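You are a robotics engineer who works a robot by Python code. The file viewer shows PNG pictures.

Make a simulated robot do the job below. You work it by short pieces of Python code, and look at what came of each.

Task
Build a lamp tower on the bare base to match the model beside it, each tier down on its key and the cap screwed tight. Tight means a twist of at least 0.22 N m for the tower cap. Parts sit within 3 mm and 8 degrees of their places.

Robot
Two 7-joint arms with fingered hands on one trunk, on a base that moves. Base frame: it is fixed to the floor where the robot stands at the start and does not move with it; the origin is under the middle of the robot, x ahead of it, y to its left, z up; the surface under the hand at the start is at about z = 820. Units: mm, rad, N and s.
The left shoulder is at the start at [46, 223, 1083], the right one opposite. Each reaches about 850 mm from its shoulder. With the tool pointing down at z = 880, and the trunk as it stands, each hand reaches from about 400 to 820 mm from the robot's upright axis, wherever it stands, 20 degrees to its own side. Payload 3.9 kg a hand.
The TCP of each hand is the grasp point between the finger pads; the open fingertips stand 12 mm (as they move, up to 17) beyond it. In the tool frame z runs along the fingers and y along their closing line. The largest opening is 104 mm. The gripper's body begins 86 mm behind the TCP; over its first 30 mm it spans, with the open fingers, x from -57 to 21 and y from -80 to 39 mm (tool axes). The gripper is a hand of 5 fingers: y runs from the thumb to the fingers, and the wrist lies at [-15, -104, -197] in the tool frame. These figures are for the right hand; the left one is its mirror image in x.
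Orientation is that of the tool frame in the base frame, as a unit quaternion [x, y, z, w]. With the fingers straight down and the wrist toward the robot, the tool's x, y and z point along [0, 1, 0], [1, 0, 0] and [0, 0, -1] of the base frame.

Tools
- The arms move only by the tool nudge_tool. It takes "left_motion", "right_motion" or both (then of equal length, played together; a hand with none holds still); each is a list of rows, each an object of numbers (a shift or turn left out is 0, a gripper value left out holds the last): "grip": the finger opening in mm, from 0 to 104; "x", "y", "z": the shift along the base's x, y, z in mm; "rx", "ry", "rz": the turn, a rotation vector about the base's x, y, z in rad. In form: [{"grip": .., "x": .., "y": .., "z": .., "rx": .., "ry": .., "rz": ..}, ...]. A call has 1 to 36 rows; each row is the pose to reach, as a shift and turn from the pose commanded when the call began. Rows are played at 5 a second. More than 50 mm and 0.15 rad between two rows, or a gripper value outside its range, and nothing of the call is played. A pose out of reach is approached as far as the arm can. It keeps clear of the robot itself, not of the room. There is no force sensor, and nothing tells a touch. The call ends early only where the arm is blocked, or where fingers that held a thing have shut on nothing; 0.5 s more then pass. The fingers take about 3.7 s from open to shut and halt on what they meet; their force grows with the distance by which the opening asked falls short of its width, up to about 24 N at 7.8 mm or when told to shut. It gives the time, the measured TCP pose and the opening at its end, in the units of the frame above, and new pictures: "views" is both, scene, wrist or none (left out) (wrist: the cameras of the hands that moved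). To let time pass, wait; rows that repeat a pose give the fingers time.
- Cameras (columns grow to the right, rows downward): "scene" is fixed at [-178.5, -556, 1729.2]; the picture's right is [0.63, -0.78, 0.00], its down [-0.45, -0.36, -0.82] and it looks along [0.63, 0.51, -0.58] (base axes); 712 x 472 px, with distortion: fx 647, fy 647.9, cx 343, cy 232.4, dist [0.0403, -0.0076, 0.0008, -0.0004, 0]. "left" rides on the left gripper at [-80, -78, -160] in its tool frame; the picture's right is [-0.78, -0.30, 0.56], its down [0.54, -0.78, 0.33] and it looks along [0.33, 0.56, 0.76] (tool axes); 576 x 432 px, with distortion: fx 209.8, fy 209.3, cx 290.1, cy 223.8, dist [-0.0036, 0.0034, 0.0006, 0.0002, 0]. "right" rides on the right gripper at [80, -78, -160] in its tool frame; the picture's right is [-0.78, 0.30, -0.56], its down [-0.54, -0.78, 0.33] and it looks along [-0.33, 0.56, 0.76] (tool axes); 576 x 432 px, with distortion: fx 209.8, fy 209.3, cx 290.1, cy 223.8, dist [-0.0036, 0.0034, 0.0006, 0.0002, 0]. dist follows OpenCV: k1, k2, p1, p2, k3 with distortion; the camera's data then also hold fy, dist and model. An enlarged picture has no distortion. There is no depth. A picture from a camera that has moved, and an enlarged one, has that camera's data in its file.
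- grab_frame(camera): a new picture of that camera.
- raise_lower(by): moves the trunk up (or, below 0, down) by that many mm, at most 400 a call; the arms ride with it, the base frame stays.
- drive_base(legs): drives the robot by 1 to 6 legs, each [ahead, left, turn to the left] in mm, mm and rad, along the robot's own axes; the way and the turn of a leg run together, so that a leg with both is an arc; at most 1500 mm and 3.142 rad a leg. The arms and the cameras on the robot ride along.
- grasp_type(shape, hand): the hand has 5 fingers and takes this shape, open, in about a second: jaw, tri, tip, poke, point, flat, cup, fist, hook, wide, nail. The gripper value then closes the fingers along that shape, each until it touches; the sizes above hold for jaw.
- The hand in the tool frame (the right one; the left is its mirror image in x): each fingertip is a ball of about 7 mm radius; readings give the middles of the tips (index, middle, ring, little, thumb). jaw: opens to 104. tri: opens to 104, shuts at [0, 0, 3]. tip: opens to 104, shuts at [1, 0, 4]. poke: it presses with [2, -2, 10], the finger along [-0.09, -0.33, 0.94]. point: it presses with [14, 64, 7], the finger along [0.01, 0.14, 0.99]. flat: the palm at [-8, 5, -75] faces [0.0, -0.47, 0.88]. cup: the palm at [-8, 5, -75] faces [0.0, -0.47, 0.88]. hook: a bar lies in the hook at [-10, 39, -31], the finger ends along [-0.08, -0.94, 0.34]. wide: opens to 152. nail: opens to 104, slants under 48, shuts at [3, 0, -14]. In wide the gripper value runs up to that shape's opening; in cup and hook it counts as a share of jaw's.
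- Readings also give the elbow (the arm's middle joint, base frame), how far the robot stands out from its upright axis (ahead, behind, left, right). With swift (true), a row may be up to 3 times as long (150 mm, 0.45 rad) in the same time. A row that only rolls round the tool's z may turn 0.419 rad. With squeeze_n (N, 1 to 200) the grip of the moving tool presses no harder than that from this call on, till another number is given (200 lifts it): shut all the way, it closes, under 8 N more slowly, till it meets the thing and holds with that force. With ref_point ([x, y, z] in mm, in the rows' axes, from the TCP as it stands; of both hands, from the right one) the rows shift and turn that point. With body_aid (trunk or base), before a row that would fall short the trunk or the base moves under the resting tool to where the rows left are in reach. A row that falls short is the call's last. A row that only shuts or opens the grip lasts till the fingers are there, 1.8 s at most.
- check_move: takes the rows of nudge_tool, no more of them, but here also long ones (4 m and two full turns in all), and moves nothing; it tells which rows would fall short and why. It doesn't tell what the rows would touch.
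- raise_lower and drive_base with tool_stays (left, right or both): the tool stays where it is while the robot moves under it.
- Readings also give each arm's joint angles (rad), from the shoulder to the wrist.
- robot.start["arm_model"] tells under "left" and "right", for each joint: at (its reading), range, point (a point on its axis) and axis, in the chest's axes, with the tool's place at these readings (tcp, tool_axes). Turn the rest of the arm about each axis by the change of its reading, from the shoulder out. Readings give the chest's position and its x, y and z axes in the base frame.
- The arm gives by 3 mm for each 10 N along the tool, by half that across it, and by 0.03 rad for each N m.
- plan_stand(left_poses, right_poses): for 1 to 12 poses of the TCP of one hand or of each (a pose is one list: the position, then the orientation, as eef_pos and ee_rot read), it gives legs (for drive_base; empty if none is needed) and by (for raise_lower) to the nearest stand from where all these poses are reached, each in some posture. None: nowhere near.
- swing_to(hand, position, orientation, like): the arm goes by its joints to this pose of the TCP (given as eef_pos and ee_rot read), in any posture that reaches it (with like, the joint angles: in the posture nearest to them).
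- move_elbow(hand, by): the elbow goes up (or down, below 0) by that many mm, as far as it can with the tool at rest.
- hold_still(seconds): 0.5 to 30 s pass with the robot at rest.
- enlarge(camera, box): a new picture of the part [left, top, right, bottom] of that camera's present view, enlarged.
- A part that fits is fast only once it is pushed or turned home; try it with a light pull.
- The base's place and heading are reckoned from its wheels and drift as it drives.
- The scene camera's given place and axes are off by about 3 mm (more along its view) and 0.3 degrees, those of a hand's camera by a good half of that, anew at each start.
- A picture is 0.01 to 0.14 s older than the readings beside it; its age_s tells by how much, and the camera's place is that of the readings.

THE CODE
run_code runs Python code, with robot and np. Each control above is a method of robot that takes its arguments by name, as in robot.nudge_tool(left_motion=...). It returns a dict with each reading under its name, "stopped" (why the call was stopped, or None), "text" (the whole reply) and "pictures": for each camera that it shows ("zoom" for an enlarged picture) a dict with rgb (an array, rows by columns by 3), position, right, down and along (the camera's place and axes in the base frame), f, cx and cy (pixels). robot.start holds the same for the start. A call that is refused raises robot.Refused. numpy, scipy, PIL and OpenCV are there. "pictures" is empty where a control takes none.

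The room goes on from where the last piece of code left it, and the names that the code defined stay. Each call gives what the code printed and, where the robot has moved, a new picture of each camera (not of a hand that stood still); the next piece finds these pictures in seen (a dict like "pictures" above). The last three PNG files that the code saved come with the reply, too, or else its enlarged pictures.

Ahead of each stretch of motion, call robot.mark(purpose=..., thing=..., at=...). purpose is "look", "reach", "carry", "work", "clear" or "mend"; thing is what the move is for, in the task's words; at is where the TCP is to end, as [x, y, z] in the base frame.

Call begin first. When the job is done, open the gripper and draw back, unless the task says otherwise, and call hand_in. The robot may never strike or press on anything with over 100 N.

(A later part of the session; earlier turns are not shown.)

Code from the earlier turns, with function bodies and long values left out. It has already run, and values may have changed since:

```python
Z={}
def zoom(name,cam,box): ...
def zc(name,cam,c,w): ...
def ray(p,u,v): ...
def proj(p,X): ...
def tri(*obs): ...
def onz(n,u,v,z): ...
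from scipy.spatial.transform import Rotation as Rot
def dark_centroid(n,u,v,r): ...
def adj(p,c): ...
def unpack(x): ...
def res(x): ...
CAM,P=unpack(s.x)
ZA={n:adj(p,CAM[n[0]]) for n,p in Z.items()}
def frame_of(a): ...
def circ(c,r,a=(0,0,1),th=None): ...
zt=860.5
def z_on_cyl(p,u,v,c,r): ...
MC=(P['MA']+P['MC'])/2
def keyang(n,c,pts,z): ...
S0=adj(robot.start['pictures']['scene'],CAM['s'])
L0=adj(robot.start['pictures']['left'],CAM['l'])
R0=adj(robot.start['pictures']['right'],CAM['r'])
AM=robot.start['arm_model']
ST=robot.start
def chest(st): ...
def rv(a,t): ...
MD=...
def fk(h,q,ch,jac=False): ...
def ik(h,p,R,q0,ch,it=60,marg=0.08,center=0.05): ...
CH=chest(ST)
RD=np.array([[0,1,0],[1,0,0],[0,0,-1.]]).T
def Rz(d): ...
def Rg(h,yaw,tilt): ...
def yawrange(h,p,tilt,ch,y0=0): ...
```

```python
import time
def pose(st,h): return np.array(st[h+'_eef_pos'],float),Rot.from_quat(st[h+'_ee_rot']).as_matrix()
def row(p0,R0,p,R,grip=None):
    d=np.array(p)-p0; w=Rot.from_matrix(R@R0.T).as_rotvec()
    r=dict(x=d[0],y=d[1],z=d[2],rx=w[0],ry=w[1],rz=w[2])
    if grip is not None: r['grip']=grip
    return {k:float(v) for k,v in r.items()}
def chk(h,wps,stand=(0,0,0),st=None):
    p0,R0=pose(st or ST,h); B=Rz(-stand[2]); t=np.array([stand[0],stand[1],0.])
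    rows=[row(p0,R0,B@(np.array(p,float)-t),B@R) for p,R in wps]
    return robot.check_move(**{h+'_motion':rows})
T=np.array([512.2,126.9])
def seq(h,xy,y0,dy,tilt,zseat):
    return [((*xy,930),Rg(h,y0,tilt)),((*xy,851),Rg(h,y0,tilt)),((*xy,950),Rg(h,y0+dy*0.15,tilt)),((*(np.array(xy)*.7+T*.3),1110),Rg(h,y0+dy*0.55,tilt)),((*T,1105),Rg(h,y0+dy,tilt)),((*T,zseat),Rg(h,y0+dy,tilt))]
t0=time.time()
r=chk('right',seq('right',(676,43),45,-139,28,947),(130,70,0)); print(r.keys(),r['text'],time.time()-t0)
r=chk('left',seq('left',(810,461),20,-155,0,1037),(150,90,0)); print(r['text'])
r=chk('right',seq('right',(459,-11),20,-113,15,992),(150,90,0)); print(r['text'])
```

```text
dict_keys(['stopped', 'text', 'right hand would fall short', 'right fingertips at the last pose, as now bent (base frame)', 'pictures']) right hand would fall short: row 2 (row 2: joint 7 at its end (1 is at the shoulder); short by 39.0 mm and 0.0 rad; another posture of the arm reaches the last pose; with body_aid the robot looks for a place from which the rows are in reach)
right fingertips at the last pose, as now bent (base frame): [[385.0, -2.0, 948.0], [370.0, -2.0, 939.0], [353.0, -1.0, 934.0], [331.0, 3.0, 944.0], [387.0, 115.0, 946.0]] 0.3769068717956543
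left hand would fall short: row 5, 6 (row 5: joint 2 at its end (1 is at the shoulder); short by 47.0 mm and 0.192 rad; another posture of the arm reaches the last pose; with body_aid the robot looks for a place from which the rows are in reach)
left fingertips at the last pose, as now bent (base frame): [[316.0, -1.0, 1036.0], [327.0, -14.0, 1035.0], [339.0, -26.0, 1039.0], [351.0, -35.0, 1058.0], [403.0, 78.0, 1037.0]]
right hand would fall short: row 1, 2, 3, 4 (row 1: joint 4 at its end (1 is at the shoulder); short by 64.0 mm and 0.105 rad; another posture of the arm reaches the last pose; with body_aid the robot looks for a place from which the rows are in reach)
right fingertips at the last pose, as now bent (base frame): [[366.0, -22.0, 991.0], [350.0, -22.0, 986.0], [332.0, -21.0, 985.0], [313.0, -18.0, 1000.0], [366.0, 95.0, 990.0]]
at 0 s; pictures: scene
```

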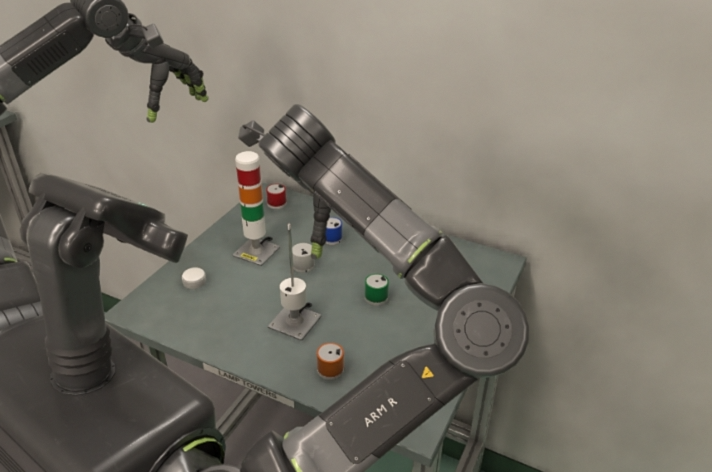

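```python
def cr(a,b): return np.array([a[1]*b[2]-a[2]*b[1],a[2]*b[0]-a[0]*b[2],a[0]*b[1]-a[1]*b[0]])
def sp1(w,u,v):
    u=u-w*(w@u); v=v-w*(w@v); return np.arctan2(w@cr(u,v),u@v)
def sp2(w1,w2,u,v):
    d=w1@w2; a=(d*(w2@u)-w1@v)/(d*d-1); b=(d*(w1@v)-w2@u)/(d*d-1); c=cr(w1,w2)
    g=np.sqrt(max(0,(u@u-a*a-b*b-2*a*b*d)/(c@c))); out=[]
    for s in(1,-1):
        z=a*w1+b*w2+s*g*c; out.append((sp1(w1,z,v),sp1(w2,u,z)))
    return out
def sph(w1,w2,w3,R):
    out=[]
    for t1,t2 in sp2(w1,w2,w3,R@w3):
        R3=(rv(w1,t1)@rv(w2,t2)).T@R; out.append(np.array([t1,t2,sp1(w3,w2,R3@w2)]))
    return out
wrap=lambda a:(a+np.pi)%(2*np.pi)-np.pi
for h,m in MD.items():
    m['q4']=np.linspace(0.15,2.6,300); m['d4']=np.array([np.linalg.norm(rv(m['ax'][3],q-m['at'][3])@(m['pt'][5]-m['pt'][3])+m['pt'][3]-m['pt'][1]) for q in m['q4']])
def aik(h,p,R,ch,sws=np.arange(-60,91,10)):
    """sw: elbow elevation about shoulder-wrist line, 0 = outward, 90 = up"""
    m=MD[h]; pc=ch[1].T@(np.array(p,float)-ch[0]); Rc=ch[1].T@R@m['T'].T
    W=pc+Rc@(m['pt'][5]-m['tcp']); S=m['pt'][1]; d=np.linalg.norm(W-S)
    if d>m['d4'][0] or d<m['d4'][-1]: return []
    q4=np.interp(-d,-m['d4'],m['q4']); R4=rv(m['ax'][3],q4-m['at'][3])
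    u0=(R4@(m['pt'][5]-m['pt'][3])+m['pt'][3]-S)/d; e0=m['pt'][3]-S; v0=e0-u0*(u0@e0); v0/=np.linalg.norm(v0)
    F0=np.stack([u0,v0,cr(u0,v0)],1); u=(W-S)/d; up=ch[1].T@[0,0,1]; up=up-u*(u@up); up/=np.linalg.norm(up); out=cr(u,up)*(1 if h=='right' else -1)
    sols=[]
    for sw in sws:
        v=np.cos(np.radians(sw))*out+np.sin(np.radians(sw))*up; Rs=np.stack([u,v,cr(u,v)],1)@F0.T
        for a in sph(*m['ax'][:3],Rs):
            qa=wrap(a+m['at'][:3])
            if (qa<m['lo'][:3]).any() or (qa>m['hi'][:3]).any(): continue
            for b in sph(*m['ax'][4:],(Rs@R4).T@Rc):
                q=np.r_[qa,q4,wrap(b+m['at'][4:])]; mg=np.minimum(q-m['lo'],m['hi']-q).min()
                if mg>0: sols.append(dict(sw=sw,q=q,mg=mg,E=ch[1]@(S+Rs@e0)+ch[0],W=ch[1]@W+ch[0]))
    return sols
def chs(stand,dz=0):
    B=Rz(stand[2]); return B@CH[0]+[stand[0],stand[1],dz],B@CH[1]
print(MD['right']['d4'][[0,-1]])
def show(h,p,yaw,tilt,stand):
    print(h,p,yaw,tilt,stand)
    for s in aik(h,p,Rg(h,yaw,tilt),chs(stand),np.arange(-60,91,30)): print('  ',s['sw'],s['q'].round(2),round(s['mg'],2),s['E'].round())
show('right',(676,43,851),45,28,(130,70,0));show('right',(*T,1105),-94,28,(130,70,0));show('right',(*T,947),-94,28,(130,70,0))
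show('left',(810,461,851),20,0,(150,90,0));show('left',(*T,1105),-135,0,(150,90,0))
```

```text
[631.163 208.502]
right (676, 43, 851) 45 28 (130, 70, 0)
   -60 [ 0.99  0.24 -0.49  1.4   1.17 -1.5  -0.  ] 0.5 [ 431. -223.  887.]
   -30 [ 1.22  0.48 -0.99  1.4   1.54 -1.16  0.07] 0.84 [ 446. -291.  955.]
   0 [ 1.58  0.58 -1.59  1.4   1.98 -0.82 -0.  ] 0.88 [ 460. -315. 1048.]
   30 [ 1.94  0.48 -2.18  1.4   2.66 -0.56 -0.38] 0.2 [ 469. -289. 1141.]
   30 [ 1.94  0.48 -2.18  1.4  -0.48  0.56  2.76] 0.24 [ 469. -289. 1141.]
right (np.float64(512.2), np.float64(126.9), 1105) -94 28 (130, 70, 0)
   60 [ 2.69 -0.26 -1.87  1.46 -0.98  1.92  0.04] 0.09 [ 352.  -51. 1339.]
right (np.float64(512.2), np.float64(126.9), 947) -94 28 (130, 70, 0)
   30 [ 2.13 -0.27 -1.79  1.64  1.78 -1.99 -2.69] 0.01 [ 460.  -46. 1207.]
   30 [ 2.13 -0.27 -1.79  1.64 -1.36  1.99  0.45] 0.01 [ 460.  -46. 1207.]
   60 [ 2.49 -0.4  -2.04  1.64  2.09 -1.62 -2.83] 0.0 [ 390.  -10. 1286.]
   60 [ 2.49 -0.4  -2.04  1.64 -1.05  1.62  0.31] 0.0 [ 390.  -10. 1286.]
left (810, 461, 851) 20 0 (150, 90, 0)
   -60 [ 1.02  0.49 -0.28  1.29  0.33 -1.5   0.41] 0.51 [436. 462. 914.]
   -60 [ 1.02  0.49 -0.28  1.29 -2.81  1.5  -2.73] 0.05 [436. 462. 914.]
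   -30 [ 1.22  0.75 -0.83  1.29  0.7  -1.33  0.7 ] 0.67 [425. 524. 978.]
   -30 [ 1.22  0.75 -0.83  1.29 -2.44  1.33 -2.45] 0.42 [425. 524. 978.]
   0 [ 1.62  0.86 -1.55  1.29  1.03 -1.09  0.92] 0.92 [ 424.  548. 1064.]
   0 [ 1.62  0.86 -1.55  1.29 -2.11  1.09 -2.22] 0.75 [ 424.  548. 1064.]
   30 [ 2.03  0.76 -2.28  1.29  1.35 -0.78  1.07] 0.29 [ 435.  527. 1151.]
   30 [ 2.03  0.76 -2.28  1.29 -1.79  0.78 -2.07] 0.29 [ 435.  527. 1151.]
   30 [-1.11  2.38  0.86  1.29  1.35 -0.78  1.07] 0.04 [ 435.  527. 1151.]
   30 [-1.11  2.38  0.86  1.29 -1.79  0.78 -2.07] 0.04 [ 435.  527. 1151.]
left (np.float64(512.2), np.float64(126.9), 1105) -135 0 (150, 90, 0)
   -30 [ 1.74  0.33 -0.89  1.57  2.21 -1.87 -0.79] 0.14 [ 510.  406. 1108.]
   -30 [ 1.74  0.33 -0.89  1.57 -0.93  1.87  2.35] 0.14 [ 510.  406. 1108.]
   0 [ 2.09  0.48 -1.42  1.57  2.53 -1.6  -1.07] 0.33 [ 472.  447. 1200.]
   0 [ 2.09  0.48 -1.42  1.57 -0.61  1.6   2.08] 0.41 [ 472.  447. 1200.]
   30 [ 2.48  0.43 -1.98  1.57 -0.24  1.44  1.73] 0.48 [ 417.  434. 1292.]
   60 [ 2.78  0.22 -2.46  1.57  0.18  1.43  1.34] 0.1 [ 361.  372. 1360.]
at 0 s; pictures: none, as the robot has not moved
```

```python
def rvb(a,t):
    K=np.array([[0,-a[2],a[1]],[a[2],0,-a[0]],[-a[1],a[0],0]]); return np.eye(3)+np.sin(t)[:,None,None]*K+(1-np.cos(t))[:,None,None]*(K@K)
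def nb(v): return v/np.linalg.norm(v,axis=-1,keepdims=True)
dt=lambda a,b:(a*b).sum(-1)
def sp1b(w,u,v):
    u=u-np.multiply.outer(u@w,w); v=v-np.multiply.outer(v@w,w); return np.arctan2(np.cross(u,v)@w,dt(u,v))
def sphb(w1,w2,w3,R,s):
    v=R@w3;u=w3;d=w1@w2; a=(d*(w2@u)-v@w1)/(d*d-1); b=(d*(v@w1)-w2@u)/(d*d-1); c=cr(w1,w2)
    g=np.sqrt(np.maximum(0,(1-a*a-b*b-2*a*b*d)/(c@c))); z=np.outer(a,w1)+np.outer(b,w2)+s*np.outer(g,c)
    t1=sp1b(w1,z,v);t2=sp1b(w2,u,z); R3=(rvb(w1,t1)@rvb(w2,t2)).transpose(0,2,1)@R
    return np.stack([t1,t2,sp1b(w3,w2,R3@w2)],1)
def bik(h,p,R,sw,ch,sb,wb):
    m=MD[h]; pc=(p-ch[0])@ch[1]; Rc=ch[1].T@R@m['T'].T
    W=pc+Rc@(m['pt'][5]-m['tcp']); S=m['pt'][1]; d=np.linalg.norm(W-S,axis=1)
    q4=np.interp(-d,-m['d4'],m['q4']); R4=rvb(m['ax'][3],q4-m['at'][3]); e0=m['pt'][3]-S
    u0=nb(R4@(m['pt'][5]-m['pt'][3])+e0); v0=nb(e0-u0*(u0@e0)[:,None]); F0=np.stack([u0,v0,np.cross(u0,v0)],1)
    u=nb(W-S); up=ch[1].T@[0,0,1]; up=nb(up-u*(u@up)[:,None]); out=np.cross(u,up)*(1 if h=='right' else -1)
    v=np.cos(np.radians(sw))[:,None]*out+np.sin(np.radians(sw))[:,None]*up; Rs=np.stack([u,v,np.cross(u,v)],2)@F0
    a=[wrap(sphb(*m['ax'][:3],Rs,s)+m['at'][:3]) for s in(1,-1)]; a=np.where(((np.cos(a[0][:,1])>0)==(sb>0))[:,None],a[0],a[1])
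    b=[wrap(sphb(*m['ax'][4:],(Rs@R4).transpose(0,2,1)@Rc,s)+m['at'][4:]) for s in(1,-1)]; b=np.where(((b[0][:,1]>0)==(wb>0))[:,None],b[0],b[1])
    q=np.c_[a,q4,b]; mg=np.minimum(q-m['lo'],m['hi']-q).min(1); mg=np.minimum(mg,(625-d)/60)
    return q,mg,(S+Rs@e0)@ch[1].T+ch[0],W@ch[1].T+ch[0],np.tile(S@ch[1].T+ch[0],(len(q),1))
def dcyl(X,c,r,ztop):
    a=np.maximum(np.linalg.norm(X[...,:2]-c,axis=-1)-r,0); b=np.maximum(X[...,2]-ztop,0); return np.hypot(a,b)
WN=np.array([np.cos(np.radians(11.2)),np.sin(np.radians(11.2))]); WD=WN@[866,557]
def body(h,p,R,E,W,S):
    s=1 if h=='right' else -1
    L=[(E+(W-E)*t,52+12*(1-t)) for t in np.linspace(0,1,9)]+[(S+(E-S)*t,65) for t in (0.4,0.7)]
    for x,r in [((80,-78,-165),30),((-15,-72,-152),45),((-15,-35,-115),42),((-17,5,-95),42),((-17,45,-55),35),((0,-50,-50),18)]: L.append((p+R@(np.array(x,float)*[s,1,1]),r))
    return L
def clear(h,p,R,E,W,S,rod=True):
    c=np.full(len(E),1e3)
    for i,(X,r) in enumerate(body(h,p,R,E,W,S)):
        c=np.minimum(c,dcyl(X,MC[:2],26,1067)-r); c=np.minimum(c,WD+25-X[:,:2]@WN-r+(25 if i>12 else 0))
        if rod or i<11: c=np.minimum(c,dcyl(X,T,20,1058)-r)
        if i<11: c=np.minimum(c,X[:,2]-865-r)
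    return c
YAW=np.arange(-200,201,10); SW=np.arange(-50,81,10)
RG={}
def marg(h,p,tilt,ch,sb,wb,off=0,rod=True):
    if (h,tilt,off) not in RG: RG[h,tilt,off]=np.repeat(np.array([Rg(h,y+off,tilt) for y in YAW]),len(SW),0)
    R=RG[h,tilt,off]; pp=np.tile(np.array(p,float),(len(R),1))
    q,mg,E,W,S=bik(h,pp,R,np.tile(SW,len(YAW)),ch,sb,wb)
    mg=np.minimum(mg,clear(h,pp,R,E,W,S,rod)/120)
    return mg.reshape(len(YAW),-1).max(1)
TASK={'green':((676,43),-139,947,[26]),'orange':((459,-11),-113,992,[0,26]),'red':((810,461),-155,1037,[0,26])}
t0=time.time(); RES={}
for sx in (0,60,120,170):
 for sy in (0,60,120):
  for sh in (-15,0,15):
    ch=chs((sx,sy,sh)); o={}
    for k,(xy,dy,zs,tilts) in TASK.items():
      for h in ('left','right'):
        if k=='red' and h=='right': continue
        for wb in(-1,1):
          best=(-9,)
          for tilt in tilts:
            m=np.minimum.reduce([marg(h,(*xy,851),tilt,ch,1,wb),marg(h,(*T,1105),tilt,ch,1,wb,dy,False),marg(h,(*T,zs),tilt,ch,1,wb,dy,False)])
            best=max(best,(round(float(m.max()),2),int(YAW[m.argmax()]),tilt))
          if best[0]>0.08:o[k[0]+h[0].upper()+'-+'[wb>0]]=best
    RES[sx,sy,sh]=o; print((sx,sy,sh),' '.join(f'{k}{v}' for k,v in o.items()).replace(', ',','))
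print(time.time()-t0)
```

```text
(0, 0, -15) gL+(0.13,110,26) oL-(0.41,20,0) oL+(0.41,20,0) oR-(0.23,100,26) oR+(0.23,100,26)
(0, 0, 0) gL-(0.16,90,26) gL+(0.16,90,26) oL-(0.44,20,0) oL+(0.49,10,0) oR-(0.47,150,0) oR+(0.47,150,0)
(0, 0, 15) gR+(0.1,50,26) oL-(0.31,20,0) oL+(0.33,50,26) oR-(0.57,140,0) oR+(0.57,150,0)
(0, 60, -15) oL-(0.47,10,0) oL+(0.49,10,0) oR-(0.32,150,0) oR+(0.32,90,26) rL-(0.1,50,26) rL+(0.11,40,26)
(0, 60, 0) gL-(0.09,80,26) oL-(0.43,10,0) oL+(0.47,0,0) oR-(0.55,140,0) oR+(0.57,140,0)
(0, 60, 15) gR+(0.22,50,26) oL-(0.2,10,0) oL+(0.2,10,0) oR-(0.57,150,0) oR+(0.57,150,0)
(0, 120, -15) oL-(0.49,10,0) oL+(0.53,0,0) oR-(0.44,130,0) oR+(0.46,140,0) rL-(0.16,50,26) rL+(0.16,50,26)
(0, 120, 0) gR+(0.13,40,26) oL-(0.35,0,0) oL+(0.36,-10,0) oR-(0.53,140,0) oR+(0.57,140,0)
(0, 120, 15) gR+(0.25,50,26) oR-(0.52,150,0) oR+(0.52,150,0)
(60, 0, -15) gL+(0.14,110,26) oL-(0.35,80,26) oL+(0.35,80,26) oR-(0.28,120,26) oR+(0.28,120,26) rL-(0.13,40,26) rL+(0.19,40,26)
(60, 0, 0) gL+(0.12,100,26) oL-(0.44,20,0) oL+(0.44,20,0) oR-(0.54,-200,0) oR+(0.52,150,0) rL+(0.1,40,26)
(60, 0, 15) gR+(0.27,70,26) oL-(0.37,10,0) oL+(0.42,0,0) oR-(0.58,-200,0) oR+(0.58,-200,0)
(60, 60, -15) oL-(0.44,20,0) oL+(0.39,20,0) oR-(0.43,-200,0) oR+(0.41,150,0) rL-(0.2,10,0) rL+(0.28,40,26)
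(60, 60, 0) gR+(0.17,60,26) oL-(0.43,0,0) oL+(0.46,-10,0) oR-(0.57,150,0) oR+(0.57,150,0) rL-(0.13,50,26) rL+(0.14,40,26)
(60, 60, 15) gR-(0.1,60,26) gR+(0.3,80,26) oL-(0.28,30,26) oL+(0.32,-10,0) oR-(0.49,180,0) oR+(0.45,-200,0)
(60, 120, -15) oL-(0.41,0,0) oL+(0.44,-10,0) oR-(0.54,140,0) oR+(0.56,140,0) rL-(0.24,10,0) rL+(0.33,40,26)
(60, 120, 0) gR-(0.09,40,26) gR+(0.26,60,26) oL-(0.38,-10,0) oL+(0.4,-20,0) oR-(0.54,150,0) oR+(0.54,150,0) rL-(0.17,10,0) rL+(0.23,10,0)
(60, 120, 15) gR+(0.24,70,26) oL-(0.17,20,26) oL+(0.18,-20,0) oR-(0.44,-180,0) oR+(0.36,170,0)
(120, 0, -15) gL-(0.11,100,26) gL+(0.17,100,26) oL-(0.24,70,26) oL+(0.24,70,26) oR-(0.33,-190,0) oR+(0.32,-200,0) rL-(0.21,10,0) rL+(0.31,40,26)
(120, 0, 0) gL+(0.15,100,26) gR+(0.12,80,26) oL-(0.32,30,0) oL+(0.36,30,0) oR-(0.58,-200,0) oR+(0.58,-200,0) rL-(0.17,10,0) rL+(0.26,40,26)
(120, 0, 15) gR-(0.13,-130,26) gR+(0.31,90,26) oL-(0.36,0,0) oL+(0.36,0,0) oR-(0.47,-180,0) oR+(0.45,-180,0) rL+(0.1,40,26)
(120, 60, -15) gL-(0.1,-110,26) gL+(0.18,90,26) oL-(0.28,20,0) oL+(0.27,10,0) oR-(0.5,-200,0) oR+(0.47,-200,0) rL-(0.25,10,0) rL+(0.36,40,26)
(120, 60, 0) gL+(0.09,80,26) gR-(0.09,60,26) gR+(0.25,80,26) oL-(0.33,0,0) oL+(0.33,0,0) oR-(0.51,-190,0) oR+(0.48,160,0) rL-(0.22,10,0) rL+(0.32,40,26)
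(120, 60, 15) gR-(0.17,-120,26) gR+(0.25,80,26) oL-(0.29,-10,0) oL+(0.35,-20,0) oR-(0.36,-170,0) oR+(0.34,-180,0) rL-(0.13,50,26) rL+(0.14,40,26)
(120, 120, -15) gL+(0.11,-10,26) gR+(0.13,60,26) oL-(0.35,-10,0) oL+(0.35,-10,0) oR-(0.55,150,0) oR+(0.55,150,0) rL-(0.3,40,26) rL+(0.36,30,26)
(120, 120, 0) gR+(0.28,80,26) oL-(0.31,10,26) oL+(0.32,-40,0) oR-(0.46,-180,0) oR+(0.4,170,0) rL-(0.26,10,0) rL+(0.36,40,26)
(120, 120, 15) gR-(0.2,-130,26) gR+(0.2,-130,26) oL-(0.24,10,26) oL+(0.24,10,26) oR-(0.3,-170,0) oR+(0.25,-180,0) rL-(0.17,10,0) rL+(0.24,10,0)
(170, 0, -15) gL-(0.13,80,26) gL+(0.11,-10,26) oL-(0.11,60,26) oL+(0.11,60,26) oR-(0.37,180,0) oR+(0.35,-190,0) rL-(0.23,10,0) rL+(0.35,40,26)
(170, 0, 0) gL-(0.09,-80,26) gL+(0.23,90,26) gR+(0.19,100,26) oL-(0.21,20,0) oL+(0.27,30,0) oR-(0.51,-190,0) oR+(0.51,-190,0) rL-(0.23,10,0) rL+(0.34,40,26)
(170, 0, 15) gL+(0.09,-80,26) gR-(0.22,-120,26) gR+(0.28,100,26) oL-(0.23,0,0) oL+(0.23,0,0) oR-(0.36,-170,0) oR+(0.36,-170,0) rL-(0.15,10,0) rL+(0.25,40,26)
(170, 60, -15) gL-(0.1,80,26) gL+(0.14,80,26) oL-(0.2,10,0) oL+(0.2,10,0) oR-(0.51,-200,0) oR+(0.51,-200,0) rL-(0.29,10,0) rL+(0.39,30,26)
(170, 60, 0) gL-(0.11,-100,26) gL+(0.12,90,26) gR-(0.14,-120,26) gR+(0.3,100,26) oL-(0.24,0,0) oL+(0.24,0,0) oR-(0.4,-180,0) oR+(0.4,-180,0) rL-(0.27,10,0) rL+(0.36,40,26)
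(170, 60, 15) gR-(0.23,-120,26) gR+(0.24,90,26) oL-(0.24,-20,0) oL+(0.29,-40,0) oR-(0.25,-170,0) oR+(0.25,-170,0) rL-(0.21,10,0) rL+(0.3,40,26)
(170, 120, -15) gL-(0.11,-10,26) gL+(0.15,80,26) gR+(0.22,80,26) oL-(0.26,-10,0) oL+(0.26,-10,0) oR-(0.49,-180,0) oR+(0.41,110,0) rL-(0.36,10,0) rL+(0.46,30,26)
(170, 120, 0) gL+(0.11,-10,26) gR-(0.22,-130,26) gR+(0.27,80,26) oL-(0.25,-40,0) oL+(0.25,-40,0) oR-(0.35,-170,0) oR+(0.29,-180,0) rL-(0.32,10,0) rL+(0.37,30,26)
(170, 120, 15) gR-(0.28,-120,26) gR+(0.28,-120,26) oL-(0.25,0,26) oL+(0.27,0,26) oR-(0.2,-160,0) oR+(0.15,-170,0) rL-(0.24,10,0) rL+(0.34,40,26)
5.467668294906616
at 0 s; pictures: none, as the robot has not moved
```

```python
def allsol(h,p,tilt,ch,off=0,rod=True,sbs=(1,)):
    if (h,tilt,off) not in RG: RG[h,tilt,off]=np.repeat(np.array([Rg(h,y+off,tilt) for y in YAW]),len(SW),0)
    R=RG[h,tilt,off]; pp=np.tile(np.array(p,float),(len(R),1)); Q=[];M=[]
    for sb in sbs:
      for wb in(-1,1):
        q,mg,E,W,S=bik(h,pp,R,np.tile(SW,len(YAW)),ch,sb,wb)
        mg=np.minimum(mg,clear(h,pp,R,E,W,S,rod)/100)
        Q.append(q.reshape(len(YAW),-1,7));M.append(mg.reshape(len(YAW),-1))
    return np.concatenate(Q,1),np.concatenate(M,1)
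def task(h,k,tilt,ch,top=1):
    xy,dy,zs,_=TASK[k]
    Qa,Ma=allsol(h,(*xy,851),tilt,ch);Qb,Mb=allsol(h,(*T,1105),tilt,ch,dy,False);Qc,Mc=allsol(h,(*T,zs),tilt,ch,dy,False)
    dbc=np.abs(Qb[:,:,None]-Qc[:,None]).max(-1); Mb=np.minimum(Mb,np.where(dbc<0.7,Mc[:,None,:],-9).max(2))
    d=np.abs(Qa[:,:,None]-Qb[:,None]).max(-1); m=np.minimum(Ma[:,:,None],Mb[:,None]); sc=m-0.15*np.maximum(0,d-2.6)
    out=[]
    for i in np.argsort(-sc.reshape(len(YAW),-1).max(1))[:top]:
        a,b=np.unravel_index(sc[i].argmax(),sc[i].shape); out.append((round(float(sc[i,a,b]),2),int(YAW[i]),int(SW[a%len(SW)]),Qa[i,a].round(2),int(SW[b%len(SW)]),Qb[i,b].round(2)))
    return out
L=[]
for dz in(0,70,140):
 for sx in (40,80,120,160):
  for sy in (60,100,140):
   for sh in (-10,0,10):
    ch=chs((sx,sy,sh),dz)
    g=task('right','green',26,ch)[0];o=task('right','orange',15,ch)[0];r=max([task('left','red',t,ch)[0][:2]+(t,) for t in(0,26)])
    L.append((min(g[0],o[0],r[0]),(sx,sy,sh,dz),g[:2],o[:2],r))
for dz in(0,70,140):
    for l in sorted([l for l in L if l[1][3]==dz],reverse=True)[:7]:print(l)
for st,dz in[((110,110,0),0),((110,110,0),100)]:
  for h,k,t in[('right','green',26),('right','orange',15),('left','red',0),('left','red',26)]:
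    print(st,dz,h,k,t)
    for x in task(h,k,t,chs(st,dz),4):print('   ',*x)
```

```text
(0.32, (160, 60, 0, 0), (0.32, 100), (0.39, -200), (0.41, 40, 26))
(0.3, (120, 100, 0, 0), (0.3, 80), (0.45, -200), (0.39, 10, 0))
(0.28, (160, 140, -10, 0), (0.28, 80), (0.41, -200), (0.43, 30, 26))
(0.28, (160, 100, 0, 0), (0.28, 80), (0.36, -190), (0.43, 40, 26))
(0.27, (160, 60, 10, 0), (0.27, 90), (0.32, -190), (0.35, 10, 0))
(0.27, (120, 140, 0, 0), (0.27, 70), (0.41, -200), (0.43, 10, 0))
(0.26, (80, 100, 0, 0), (0.26, 60), (0.46, 140), (0.31, 10, 0))
(0.35, (120, 60, 10, 70), (0.35, 90), (0.36, -190), (0.37, 40, 26))
(0.33, (120, 140, 0, 70), (0.33, 70), (0.36, -200), (0.43, 40, 26))
(0.33, (120, 100, 10, 70), (0.33, 80), (0.34, -190), (0.39, 40, 26))
(0.32, (80, 140, 0, 70), (0.32, 60), (0.45, -200), (0.39, 40, 26))
(0.29, (120, 140, 10, 70), (0.29, 70), (0.29, -190), (0.37, 10, 0))
(0.29, (120, 100, 0, 70), (0.29, 80), (0.41, -200), (0.43, 40, 26))
(0.28, (160, 140, 0, 70), (0.28, -130), (0.3, -190), (0.48, 30, 26))
(0.32, (120, 100, 10, 140), (0.32, 80), (0.34, -190), (0.41, 40, 26))
(0.3, (120, 140, 10, 140), (0.34, 60), (0.3, -190), (0.41, 40, 26))
(0.3, (120, 140, 0, 140), (0.3, 70), (0.37, 160), (0.49, 30, 26))
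(0.3, (120, 60, 10, 140), (0.3, 80), (0.36, 70), (0.36, 40, 26))
(0.28, (160, 60, 10, 140), (0.28, -120), (0.28, 80), (0.46, 30, 26))
(0.27, (160, 140, 0, 140), (0.27, -130), (0.3, -190), (0.56, 30, 26))
(0.26, (80, 140, 0, 140), (0.26, 50), (0.45, -200), (0.43, 40, 26))
(110, 110, 0) 0 right green 26
    0.29 80 10 [ 1.66  0.28 -1.76  0.71 -0.66  1.4   2.2 ] 50 [ 2.68  0.1  -1.8   1.89 -1.31  1.64 -0.36]
    0.26 70 20 [ 1.75  0.37 -1.95  0.93 -0.51  1.16  2.31] 50 [ 2.65  0.03 -1.8   1.8  -1.26  1.75 -0.24]
    0.22 60 30 [ 1.87  0.42 -2.15  1.1  -0.34  0.93  2.38] 60 [ 2.75 -0.07 -1.92  1.7  -1.1   1.72 -0.19]
    0.19 50 40 [ 2.    0.43 -2.36  1.26 -0.15  0.7   2.4 ] 60 [ 2.71 -0.13 -1.93  1.6  -1.03  1.82 -0.08]
(110, 110, 0) 0 right orange 15
    0.45 -200 20 [ 1.9   0.46 -1.98  1.71  2.35 -1.53 -1.64] -20 [ 1.81  0.47 -1.    1.85  1.66 -1.47  0.72]
    0.45 160 20 [ 1.9   0.46 -1.98  1.71  2.35 -1.53 -1.64] -20 [ 1.81  0.47 -1.    1.85  1.66 -1.47  0.72]
    0.42 150 10 [ 1.77  0.56 -1.8   1.72  2.27 -1.56 -1.45] -20 [ 1.81  0.45 -0.98  1.91  1.55 -1.54  0.93]
    0.38 80 -20 [ 1.07  0.93 -0.96  2.09  1.74 -1.29 -0.3 ] 40 [ 2.59  0.24 -1.73  1.92  1.75 -1.56  2.26]
(110, 110, 0) 0 left red 0
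    0.39 10 0 [ 1.63  0.73 -1.55  1.06  1.18 -0.97  0.63] 40 [ 2.47  0.23 -2.11  1.3  -0.13  1.61  1.45]
    0.29 0 10 [ 1.74  0.74 -1.78  1.03  1.46 -0.82  0.38] 50 [ 2.52  0.13 -2.25  1.24 -0.03  1.71  1.22]
    0.24 20 0 [ 1.63  0.7  -1.56  1.08  1.07 -1.06  0.86] -10 [ 1.96  0.34 -1.25  1.37  2.37 -1.74 -1.05]
    0.19 -10 20 [ 1.83  0.71 -2.    0.96  1.83 -0.71  0.03] 60 [ 2.57  0.02 -2.38  1.18  0.05  1.82  0.99]
(110, 110, 0) 0 left red 26
    0.33 40 0 [ 1.55  0.87 -1.53  1.27  0.98 -0.87  1.47] 40 [ 2.38  0.18 -2.14  1.16 -0.05  1.68  2.07]
    0.2 30 0 [ 1.55  0.88 -1.52  1.21  1.18 -0.76  1.15] 50 [ 2.41  0.06 -2.28  1.07  0.05  1.81  1.86]
    0.19 50 -30 [ 1.16  0.72 -0.83  1.3   0.57 -1.21  1.44] -20 [ 1.82  0.29 -1.12  1.26  2.31 -1.8  -0.4 ]
    0.08 20 10 [ 1.69  0.86 -1.77  1.11  1.59 -0.62  0.78] 50 [ 2.38  0.   -2.25  0.99  0.01  1.93  1.75]
(110, 110, 0) 100 right green 26
    0.27 70 -50 [ 1.15  0.2  -0.69  0.76 -1.71  1.52  2.36] 50 [ 2.53 -0.05 -1.91  1.95 -1.36  1.6  -0.01]
    0.23 60 -50 [ 1.06  0.27 -0.66  0.96 -1.74  1.42  2.58] 50 [ 2.5  -0.1  -1.92  1.85 -1.27  1.69  0.08]
    0.19 50 -10 [ 1.3   0.51 -1.38  1.13 -1.22  0.94  2.77] 50 [ 2.48 -0.15 -1.93  1.74 -1.18  1.76  0.17]
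    0.16 40 20 [ 1.63  0.55 -1.99  1.28 -0.77  0.52  2.8 ] 50 [ 2.45 -0.2  -1.95  1.63 -1.09  1.83  0.26]
(110, 110, 0) 100 right orange 15
    0.43 -200 10 [ 1.58  0.46 -1.86  1.61  2.08 -1.53 -1.64] -30 [ 1.45  0.45 -0.9   2.02  1.39 -1.51  0.71]
    0.43 160 10 [ 1.58  0.46 -1.86  1.61  2.08 -1.53 -1.64] -30 [ 1.45  0.45 -0.9   2.02  1.39 -1.51  0.71]
    0.37 150 0 [ 1.43  0.54 -1.66  1.63  1.99 -1.57 -1.48] -30 [ 1.45  0.44 -0.9   2.08  1.27 -1.58  0.92]
    0.36 -190 10 [ 1.58  0.41 -1.87  1.61  2.04 -1.6  -1.74] -40 [ 1.35  0.36 -0.76  1.94  1.41 -1.62  0.48]
(110, 110, 0) 100 left red 0
    0.41 0 -40 [ 1.11  0.55 -0.68  0.91  0.77 -1.01  0.12] 20 [ 2.12  0.3  -1.82  1.42 -0.51  1.58  1.48]
    0.4 -10 -40 [ 1.14  0.55 -0.68  0.84  0.94 -0.99 -0.15] 40 [ 2.31  0.17 -2.13  1.37 -0.28  1.6   1.14]
    0.38 10 10 [ 1.53  0.67 -1.72  0.95  1.2  -0.73  0.69] 0 [ 1.9   0.38 -1.48  1.48  2.38 -1.61 -1.33]
    0.32 -20 -20 [ 1.29  0.61 -1.08  0.72  1.4  -0.88 -0.4 ] 40 [ 2.29  0.12 -2.11  1.32 -0.32  1.69  1.01]
(110, 110, 0) 100 left red 26
    0.43 40 -30 [ 1.01  0.68 -0.79  1.14  0.61 -0.91  1.22] 20 [ 2.07  0.31 -1.86  1.32 -0.42  1.53  2.19]
    0.39 30 -50 [ 0.9   0.55 -0.4   1.07  0.64 -0.95  0.73] 40 [ 2.23  0.15 -2.17  1.24 -0.16  1.6   1.87]
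    0.29 20 -40 [ 0.99  0.62 -0.58  0.97  0.96 -0.86  0.49] 40 [ 2.2   0.08 -2.15  1.17 -0.2   1.71  1.76]
    0.21 10 -20 [ 1.19  0.7  -1.01  0.81  1.48 -0.75  0.19] 50 [ 2.25 -0.03 -2.28  1.11 -0.13  1.8   1.55]
at 0 s; pictures: none, as the robot has not moved
```

```python
def carry_path(xy,y0,dy,zs,n=12):
    xy=np.array(xy,float); L=[]
    for s in np.linspace(0,1,n):
        a=np.clip((s-0.3)/0.7,0,1)**1.7; b=1-(1-np.clip(s/0.8,0,1))**1.5
        L.append((np.r_[xy+(T-xy)*a,851+(1105-851)*b],y0+dy*np.clip((s-0.1)/0.9,0,1)))
    L+=[(np.r_[T,(1105+zs)/2],y0+dy),(np.r_[T,zs],y0+dy)]
    return L
def dp(h,path,tilt,ch,sbs=(1,),wb0=None,nrod=6):
    n=len(path);R=np.repeat(np.array([Rg(h,y,tilt) for p,y in path]),len(SW),0);pp=np.repeat(np.array([p for p,y in path]),len(SW),0);Q=[];M=[]
    for sb in sbs:
      for wb in(-1,1):
        q,mg,E,W,S=bik(h,pp,R,np.tile(SW,n),ch,sb,wb); mg=np.minimum(mg,clear(h,pp,R,E,W,S,False)/100).reshape(n,-1)
        if wb0 and wb!=wb0: mg[0]=-9
        Q.append(q.reshape(n,-1,7));M.append(mg)
    Q=np.concatenate(Q,1);M=np.concatenate(M,1);b=M[0];bp=[]
    for i in range(1,n):
        d=np.abs(Q[i][:,None]-Q[i-1][None]).max(-1); c=np.where(d<0.8,b[None]-1e-3*d,-9); bp.append(c.argmax(1)); b=np.minimum(c.max(1),M[i])+1e-3*M[i]
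    j=b.argmax();idx=[j]
    for a in bp[::-1]: j=a[j];idx.append(j)
    idx=idx[::-1]
    return round(float(b.max()),2),[(int(SW[j%len(SW)]),Q[i,j].round(2),round(M[i,j],2)) for i,j in enumerate(idx)]
def best(h,k,tilt,ch,wb0,ys):
    xy,dy,zs,_=TASK[k]
    return max((dp(h,carry_path(xy,y,dy,zs),tilt,ch,wb0=wb0)[0],int(y)) for y in ys)
L=[];t0=time.time()
for dz in(0,100):
 for sx in (60,100,140,180):
  for sy in (20,60,100,140):
   for sh in (-10,0,10,20):
    ch=chs((sx,sy,sh),dz)
    g=[best('right','green',26,ch,w,range(0,121,10)) for w in(-1,1)];o=[best('right','orange',15,ch,w,range(20,141,10)) for w in(-1,1)];r=[best('left','red',t,ch,None,range(-20,71,10)) for t in(0,26)]
    L.append((min(max(g)[0],max(o)[0],max(r)[0]),(sx,sy,sh,dz),g,o,r))
for dz in(0,100):
    for l in sorted([l for l in L if l[1][3]==dz],reverse=True)[:12]:print(l)
print(time.time()-t0)
```

```text
(0.16, (180, 60, 0, 0), [(0.16, 120), (0.03, 40)], [(0.25, 140), (-0.04, 70)], [(0.27, 20), (0.24, 40)])
(0.14, (180, 20, 10, 0), [(0.14, 120), (0.09, 50)], [(0.22, 140), (-0.07, 80)], [(0.16, 20), (0.1, 50)])
(0.14, (140, 140, 0, 0), [(0.09, 100), (0.14, 30)], [(0.23, 140), (-0.04, 50)], [(0.31, 20), (0.28, 40)])
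(0.13, (100, 140, 0, 0), [(-0.03, 80), (0.13, 30)], [(0.36, 140), (0.07, 50)], [(0.24, 20), (0.19, 50)])
(0.11, (180, 100, 0, 0), [(0.09, 110), (0.11, 40)], [(0.17, 140), (-0.09, 70)], [(0.31, 20), (0.28, 40)])
(0.11, (180, 60, 10, 0), [(0.05, 120), (0.11, 40)], [(0.13, 140), (-0.09, 80)], [(0.24, 20), (0.19, 50)])
(0.11, (180, 20, 0, 0), [(0.11, 110), (-0.02, 50)], [(0.34, 140), (-0.01, 80)], [(0.23, 10), (0.21, 40)])
(0.1, (180, 140, 0, 0), [(-0.0, 100), (0.11, 30)], [(0.1, 140), (-0.09, 60)], [(0.34, 20), (0.33, 40)])
(0.1, (140, 140, 10, 0), [(0.01, 100), (0.12, 30)], [(0.1, 140), (-0.09, 50)], [(0.26, 20), (0.19, 50)])
(0.1, (140, 140, -10, 0), [(-0.04, 80), (0.1, 30)], [(0.36, 140), (0.08, 50)], [(0.33, 20), (0.31, 40)])
(0.09, (180, 140, -10, 0), [(0.09, 100), (0.09, 30)], [(0.23, 140), (-0.05, 50)], [(0.36, 20), (0.33, 40)])
(0.09, (140, 100, 10, 0), [(0.07, 110), (0.13, 40)], [(0.15, 140), (-0.09, 60)], [(0.09, 20), (0.06, 50)])
(0.16, (140, 140, 0, 100), [(-0.04, 20), (0.16, 20)], [(0.17, 140), (-0.09, 50)], [(0.41, 10), (0.41, 40)])
(0.16, (100, 140, 0, 100), [(-0.03, 20), (0.16, 20)], [(0.31, 140), (-0.04, 50)], [(0.24, 20), (0.19, 50)])
(0.11, (140, 100, 0, 100), [(-0.01, 30), (0.11, 30)], [(0.23, 140), (-0.06, 140)], [(0.41, 10), (0.39, 40)])
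(0.11, (140, 60, 10, 100), [(0.06, 110), (0.14, 30)], [(0.17, 140), (-0.09, 70)], [(0.11, 20), (0.07, 50)])
(0.1, (180, 20, 10, 100), [(0.1, 120), (0.04, 50)], [(0.14, 140), (-0.09, 80)], [(0.17, 10), (0.18, 50)])
(0.09, (140, 100, 10, 100), [(0.06, 110), (0.22, 30)], [(0.09, 140), (-0.09, 60)], [(0.19, 20), (0.19, 50)])
(0.09, (100, 100, 0, 100), [(-0.12, 80), (0.09, 30)], [(0.36, 140), (-0.02, 50)], [(0.18, 20), (0.19, 50)])
(0.08, (180, 100, 0, 100), [(0.05, 110), (0.08, 30)], [(0.11, 140), (-0.09, 60)], [(0.41, 10), (0.41, 40)])
(0.07, (180, 60, 10, 100), [(0.05, 120), (0.13, 40)], [(0.07, 140), (-0.09, 80)], [(0.36, 10), (0.26, 40)])
(0.05, (180, 60, 0, 100), [(0.05, 110), (0.02, 40)], [(0.19, 140), (-0.09, 70)], [(0.4, 10), (0.38, 40)])
(0.04, (180, 140, 0, 100), [(-0.02, 110), (0.18, 30)], [(0.04, 140), (-0.09, 60)], [(0.41, 10), (0.41, 40)])
(0.04, (180, 140, -10, 100), [(0.02, 30), (0.04, 30)], [(0.17, 140), (-0.09, 140)], [(0.41, 10), (0.41, 40)])
44.39517140388489
at 0 s; pictures: none, as the robot has not moved
```

```python
L=[];t0=time.time()
for dz in(0,100):
 for sx in (60,100,140):
  for sy in (60,110,160):
   for sh in (-10,0,10,25):
    ch=chs((sx,sy,sh),dz)
    g=[best('right','green',26,ch,1,range(0,61,10)),best('left','green',26,ch,None,range(-20,121,10))];o=[best('left','orange',15,ch,None,range(-40,81,10))];r=[best('left','red',t,ch,None,range(-10,61,10)) for t in(0,15)]
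    L.append((min(max(g)[0],max(o)[0],max(r)[0]),(sx,sy,sh,dz),g,o,r))
for dz in(0,100):
    for l in sorted([l for l in L if l[1][3]==dz],reverse=True)[:8]:print(l)
print('green alone')
for l in sorted(L,key=lambda l:-max(l[2])[0])[:10]:print(l)
print(time.time()-t0)
```

```text
(0.21, (140, 60, -10, 0), [(-0.08, 40), (0.21, 90)], [(0.21, 60)], [(0.26, 10), (0.26, 30)])
(0.15, (140, 110, -10, 0), [(0.01, 30), (0.15, 80)], [(0.2, 10)], [(0.3, 20), (0.3, 30)])
(0.13, (140, 160, 0, 0), [(0.13, 30), (-0.01, -10)], [(0.28, -10)], [(0.32, 20), (0.32, 30)])
(0.13, (100, 160, 0, 0), [(0.13, 20), (-0.12, 60)], [(0.32, 0)], [(0.28, 20), (0.28, 40)])
(0.12, (140, 110, 10, 0), [(0.12, 40), (-0.11, 0)], [(0.28, 0)], [(0.14, 20), (0.1, 40)])
(0.11, (140, 160, 10, 0), [(0.11, 20), (-0.22, 60)], [(0.19, -10)], [(0.28, 20), (0.28, 40)])
(0.11, (100, 60, -10, 0), [(-0.15, 30), (0.11, 90)], [(0.28, 60)], [(0.21, 20), (0.22, 40)])
(0.1, (140, 110, 0, 0), [(0.1, 30), (0.01, 70)], [(0.3, -10)], [(0.29, 10), (0.29, 30)])
(0.26, (140, 160, 10, 100), [(0.26, 20), (-0.1, 0)], [(0.29, -20)], [(0.34, 10), (0.28, 30)])
(0.23, (140, 110, 10, 100), [(0.24, 30), (0.08, -10)], [(0.39, -10)], [(0.21, 20), (0.23, 40)])
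(0.21, (140, 160, 0, 100), [(0.21, 20), (0.13, -10)], [(0.39, -20)], [(0.41, 10), (0.39, 30)])
(0.21, (100, 160, 0, 100), [(0.21, 20), (-0.1, 0)], [(0.41, -10)], [(0.32, 10), (0.27, 40)])
(0.19, (100, 60, -10, 100), [(-0.13, 30), (0.19, 100)], [(0.22, -30)], [(0.3, 10), (0.2, 40)])
(0.18, (140, 110, -10, 100), [(0.01, 30), (0.18, 90)], [(0.23, -30)], [(0.41, 10), (0.39, 30)])
(0.17, (140, 160, -10, 100), [(0.1, 20), (0.17, -20)], [(0.33, -20)], [(0.41, 10), (0.39, 30)])
(0.15, (140, 60, -10, 100), [(-0.13, 30), (0.22, 90)], [(0.15, -40)], [(0.39, 10), (0.39, 30)])
green alone
(0.26, (140, 160, 10, 100), [(0.26, 20), (-0.1, 0)], [(0.29, -20)], [(0.34, 10), (0.28, 30)])
(0.03, (100, 160, 10, 100), [(0.25, 20), (-0.24, 70)], [(0.25, -10)], [(-0.02, 20), (0.03, 50)])
(-0.93, (100, 60, 25, 100), [(0.24, 30), (-0.1, 60)], [(0.27, 0)], [(-1.18, 30), (-0.93, 60)])
(0.23, (140, 110, 10, 100), [(0.24, 30), (0.08, -10)], [(0.39, -10)], [(0.21, 20), (0.23, 40)])
(-0.34, (60, 160, 10, 100), [(0.23, 20), (-0.23, 50)], [(0.22, -10)], [(-0.59, 30), (-0.34, 50)])
(-0.81, (100, 110, 25, 100), [(0.22, 30), (-0.21, 50)], [(0.14, 0)], [(-0.99, 30), (-0.81, 60)])
(0.15, (140, 60, -10, 100), [(-0.13, 30), (0.22, 90)], [(0.15, -40)], [(0.39, 10), (0.39, 30)])
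(0.21, (140, 60, -10, 0), [(-0.08, 40), (0.21, 90)], [(0.21, 60)], [(0.26, 10), (0.26, 30)])
(-1.57, (60, 60, 25, 100), [(0.21, 30), (-0.12, 50)], [(0.2, 10)], [(-1.82, 30), (-1.57, 60)])
(0.21, (100, 160, 0, 100), [(0.21, 20), (-0.1, 0)], [(0.41, -10)], [(0.32, 10), (0.27, 40)])
17.34386372566223
at 0 s; pictures: none, as the robot has not moved
```

```python
def carry_path(xy,y0,dy,zs,n=12):
    xy=np.array(xy,float); L=[]
    for s in np.linspace(0,1,n):
        a=np.clip((s-0.2)/0.8,0,1)**1.7; b=np.clip(s/0.85,0,1)
        L.append((np.r_[xy+(T-xy)*a,851+(1105-851)*b],y0+dy*np.clip((s-0.05)/0.85,0,1)))
    L+=[(np.r_[T,(1105+zs)/2],y0+dy),(np.r_[T,zs],y0+dy)]
    return L
SC=np.array(S0['position'])
def vis(h,q,ch,X,C=SC):
    p,R,pts=fk(h,q,ch); d=nb(np.array(X)-C); L=np.linalg.norm(X-C)
    B=body(h,p[None],R[None],pts[3][None],pts[5][None],pts[1][None])+[(pts[1][None],75)]
    return round(min(np.linalg.norm((x[0]-C)-d*np.clip(d@(x[0]-C),0,L))-r for x,r in B))
def det(h,k,y0,tilt,st,dz,wb0=None):
    xy,dy,zs,_=TASK[k]; ch=chs(st,dz); m,pth=dp(h,carry_path(xy,y0,dy,zs),tilt,ch,wb0=wb0)
    print(h,k,y0,tilt,st,dz,m,'vis',vis(h,pth[-3][1],ch,np.r_[T,1065]),vis(h,pth[-1][1],ch,np.r_[T,zs-36]))
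    for i in (0,3,6,9,11,13):print('   ',*pth[i])
det('right','green',25,26,(135,135,8),100,1)
det('left','green',90,26,(140,60,-10),0)
det('left','green',90,26,(140,60,-10),100)
det('right','green',120,26,(180,60,0),0)
det('right','orange',40,10,(70,140,0),50,1)
det('right','orange',140,10,(135,135,8),100)
det('left','orange',-15,15,(135,135,8),100)
det('left','red',10,0,(135,135,8),100)
```

```text
right green 25 26 (135, 135, 8) 100 0.26 vis -27 -6
    20 [ 1.67  0.92 -2.05  1.72 -1.67  0.31 -2.46] 0.51
    10 [ 1.73  0.96 -1.88  2.09 -2.46  0.96 -1.17] 0.4
    30 [ 2.2   0.48 -2.11  2.16 -1.98  1.55 -0.21] 0.35
    60 [ 2.59 -0.02 -2.23  1.83 -1.03  1.63  0.23] 0.34
    60 [ 2.58 -0.12 -2.13  1.75 -0.8   1.75  0.47] 0.26
    40 [ 2.08 -0.12 -2.14  1.77 -1.15  1.69  0.79] 0.28
left green 90 26 (140, 60, -10) 0 0.21 vis 66 62
    50 [ 2.12 -0.1  -2.33  1.5  -1.43  1.53  0.14] 0.21
    40 [ 2.28  0.24 -2.16  1.91 -1.81  1.42 -0.26] 0.3
    0 [ 1.93  0.79 -1.47  2.15 -2.    1.41 -1.25] 0.36
    -30 [ 1.6   0.86 -0.78  2.02 -1.46  1.49 -2.25] 0.5
    -30 [ 1.62  0.98 -0.75  2.08 -1.19  1.47 -2.44] 0.43
    -10 [ 1.43  1.21 -1.13  2.29 -1.4   1.01 -2.62] 0.22
left green 90 26 (140, 60, -10) 100 0.22 vis 62 62
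    40 [ 1.83 -0.09 -2.31  1.39 -1.66  1.55  0.22] 0.26
    30 [ 1.97  0.25 -2.14  1.88 -2.09  1.5  -0.15] 0.33
    -20 [ 1.3   0.73 -1.1   2.21 -2.4   1.55 -1.38] 0.3
    -30 [ 1.24  0.89 -0.69  2.16 -1.66  1.39 -2.31] 0.35
    -40 [ 1.06  0.87 -0.4   2.25 -1.46  1.55 -2.49] 0.27
    -20 [ 0.72  1.07 -0.68  2.27 -1.71  1.06 -2.74] 0.24
right green 120 26 (180, 60, 0) 0 0.16 vis 30 13
    10 [ 1.65  0.   -1.77  0.59  2.4  -1.78 -1.34] 0.18
    -10 [ 1.63  0.39 -1.38  1.2   2.17 -1.41 -0.52] 0.6
    -10 [ 1.74  0.65 -1.29  1.84  1.68 -1.08  0.69] 0.67
    10 [ 2.18  0.46 -1.37  2.13  1.41 -1.47  2.  ] 0.38
    30 [ 2.44  0.25 -1.43  2.14  1.58 -1.56  2.43] 0.37
    10 [ 1.91  0.13 -1.56  2.36  1.05 -1.78  2.67] 0.16
right orange 40 10 (70, 140, 0) 50 0.04 vis -29 5
    20 [ 1.99  1.06 -2.26  2.25 -2.05  0.52 -2.39] 0.27
    30 [ 2.46  0.88 -2.48  2.46 -2.24  0.78 -1.44] 0.06
    40 [ 2.6   0.54 -2.2   2.38 -1.75  1.21 -0.87] 0.14
    50 [ 2.64  0.18 -2.03  1.91 -1.23  1.59 -0.58] 0.33
    50 [ 2.55 -0.   -1.99  1.62 -1.16  1.74 -0.5 ] 0.27
    50 [ 2.39 -0.07 -2.11  1.74 -1.26  1.55 -0.3 ] 0.33
right orange 140 10 (135, 135, 8) 100 0.08 vis 29 4
    0 [ 1.31  0.95 -1.55  1.95  1.93 -1.38 -1.35] 0.56
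    -30 [ 0.69  0.93 -0.53  2.15  1.78 -1.64 -0.74] 0.36
    -20 [ 1.01  1.14 -0.69  2.35  1.73 -1.29 -0.  ] 0.16
    -30 [ 1.35  0.81 -0.69  2.43  1.41 -1.67  0.98] 0.08
    -30 [ 1.44  0.57 -0.8   2.35  1.22 -1.84  1.23] 0.16
    -50 [ 0.84  0.42 -0.65  2.43  0.72 -1.92  0.9 ] 0.08
left orange -15 15 (135, 135, 8) 100 0.35 vis 26 19
    -30 [ 1.06 -0.01 -1.59  1.94  0.34 -1.48  1.54] 0.39
    10 [ 1.74  0.04 -1.81  1.97  0.95 -0.85  1.37] 0.35
    0 [ 1.73  0.14 -1.54  1.75  1.82 -0.94  0.08] 0.54
    0 [ 1.85  0.07 -1.46  1.38  2.34 -1.45 -0.76] 0.47
    0 [ 1.87  0.1  -1.47  1.29  2.39 -1.65 -0.99] 0.36
    0 [ 1.69  0.12 -1.57  1.36  2.25 -1.5  -1.08] 0.5
left red 10 0 (135, 135, 8) 100 0.32 vis 18 10
    10 [ 1.55  0.48 -1.76  0.95  1.17 -0.75  0.76] 0.39
    10 [ 1.68  0.5  -1.76  0.79  2.01 -0.84 -0.54] 0.47
    10 [ 1.82  0.43 -1.77  0.76  2.37 -1.34 -1.3 ] 0.42
    10 [ 1.97  0.3  -1.7   1.09  2.47 -1.66 -1.57] 0.34
    0 [ 1.89  0.15 -1.45  1.4   2.37 -1.61 -1.32] 0.4
    0 [ 1.78  0.17 -1.52  1.46  2.28 -1.51 -1.37] 0.49
at 0 s; pictures: none, as the robot has not moved
```

```python
for st,dz in[((100,160,0),100),((110,170,3),100),((110,170,3),60),((110,170,3),150)]:
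    ch=chs(st,dz);print(st,dz,best('right','green',26,ch,1,range(0,41,5)),best('left','orange',15,ch,-1,range(-50,31,10)),best('left','red',0,ch,-1,range(-10,41,5)))
det('right','green',20,26,(110,170,3),100,1)
# table leg: intersect rays with plane 40 mm behind the front edge
F0=np.array([276,442.]);TN=np.array([-WN[1],WN[0]])
for u,v in[(190,178),(212,185),(250,215)]:
  for ins in(20,40,60):
    o,d=ray(adj(Z['s_under'],CAM['s']),u,v); t=((F0-o[:2])@WN+ins)/(d[:2]@WN); print((u,v),ins,(o+t*d).round(),round(((o+t*d)[:2]-F0)@TN))
for z in(200,300):
    print(z,[onz(adj(Z['r_under'],CAM['r']),u,v,z)[:2].round().tolist() for u,v in[(0,275),(90,222),(200,182),(300,172),(370,195),(415,245),(432,325),(420,430)]])
def chk2(h,path,tilt,stand,dz,pre=[]):
    return chk(h,[(np.array(p)-[0,0,dz],Rg(h,y,tilt)) for p,y in pre+path],stand)['text']
for y in(15,20,25,30):
    print(y,chk2('right',carry_path((676,43),y,-139,947),26,(110,170,3),100,[((676,43,950),y)]))
```

```text
(100, 160, 0) 100 (0.21, 20) (0.42, -10) (0.33, 15)
(110, 170, 3) 100 (0.25, 20) (0.34, -10) (0.34, 15)
(110, 170, 3) 60 (0.24, 20) (0.32, -10) (0.31, 15)
(110, 170, 3) 150 (0.24, 20) (0.36, -10) (0.34, 10)
right green 20 26 (110, 170, 3) 100 0.25 vis 10 2
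    10 [ 1.49  0.87 -1.77  1.57 -1.59  0.45 -2.63] 0.38
    10 [ 1.72  0.88 -1.85  1.95 -2.41  0.93 -1.22] 0.45
    30 [ 2.18  0.45 -2.11  2.03 -1.99  1.51 -0.29] 0.46
    60 [ 2.55 -0.03 -2.27  1.72 -1.06  1.64  0.15] 0.3
    60 [ 2.55 -0.12 -2.17  1.68 -0.84  1.76  0.4 ] 0.24
    40 [ 2.07 -0.11 -2.15  1.7  -1.18  1.72  0.71] 0.29
(190, 178) 20 [309. 378. 753.] -69
(190, 178) 40 [324. 406. 723.] -44
(190, 178) 60 [339. 435. 693.] -19
(212, 185) 20 [314. 353. 756.] -95
(212, 185) 40 [329. 380. 727.] -71
(212, 185) 60 [344. 408. 697.] -47
(250, 215) 20 [322. 315. 738.] -133
(250, 215) 40 [337. 341. 708.] -110
(250, 215) 60 [352. 368. 678.] -87
200 [[89.0, 247.0], [153.0, 213.0], [221.0, 145.0], [265.0, 51.0], [267.0, -47.0], [227.0, -140.0], [146.0, -220.0], [38.0, -273.0]]
300 [[112.0, 226.0], [171.0, 195.0], [233.0, 134.0], [273.0, 48.0], [274.0, -41.0], [239.0, -126.0], [165.0, -198.0], [66.0, -247.0]]
15 every row is in reach
right fingertips at the last pose, as now bent (base frame): [[370.0, -115.0, 847.0], [357.0, -107.0, 839.0], [344.0, -97.0, 835.0], [328.0, -82.0, 846.0], [436.0, -18.0, 846.0]]
20 every row is in reach
right fingertips at the last pose, as now bent (base frame): [[374.0, -118.0, 847.0], [361.0, -111.0, 839.0], [347.0, -102.0, 835.0], [329.0, -88.0, 846.0], [431.0, -15.0, 846.0]]
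25 every row is in reach
right fingertips at the last pose, as now bent (base frame): [[379.0, -120.0, 847.0], [365.0, -114.0, 839.0], [350.0, -106.0, 835.0], [332.0, -94.0, 846.0], [427.0, -13.0, 846.0]]
30 right hand would fall short: row 2 (row 2: joint 7 at its end (1 is at the shoulder); short by 15.0 mm and 0.0 rad; another posture of the arm reaches the last pose; with body_aid the robot looks for a place from which the rows are in reach)
right fingertips at the last pose, as now bent (base frame): [[384.0, -121.0, 847.0], [370.0, -117.0, 839.0], [354.0, -110.0, 835.0], [335.0, -100.0, 846.0], [422.0, -11.0, 846.0]]
at 0 s; pictures: scene
```

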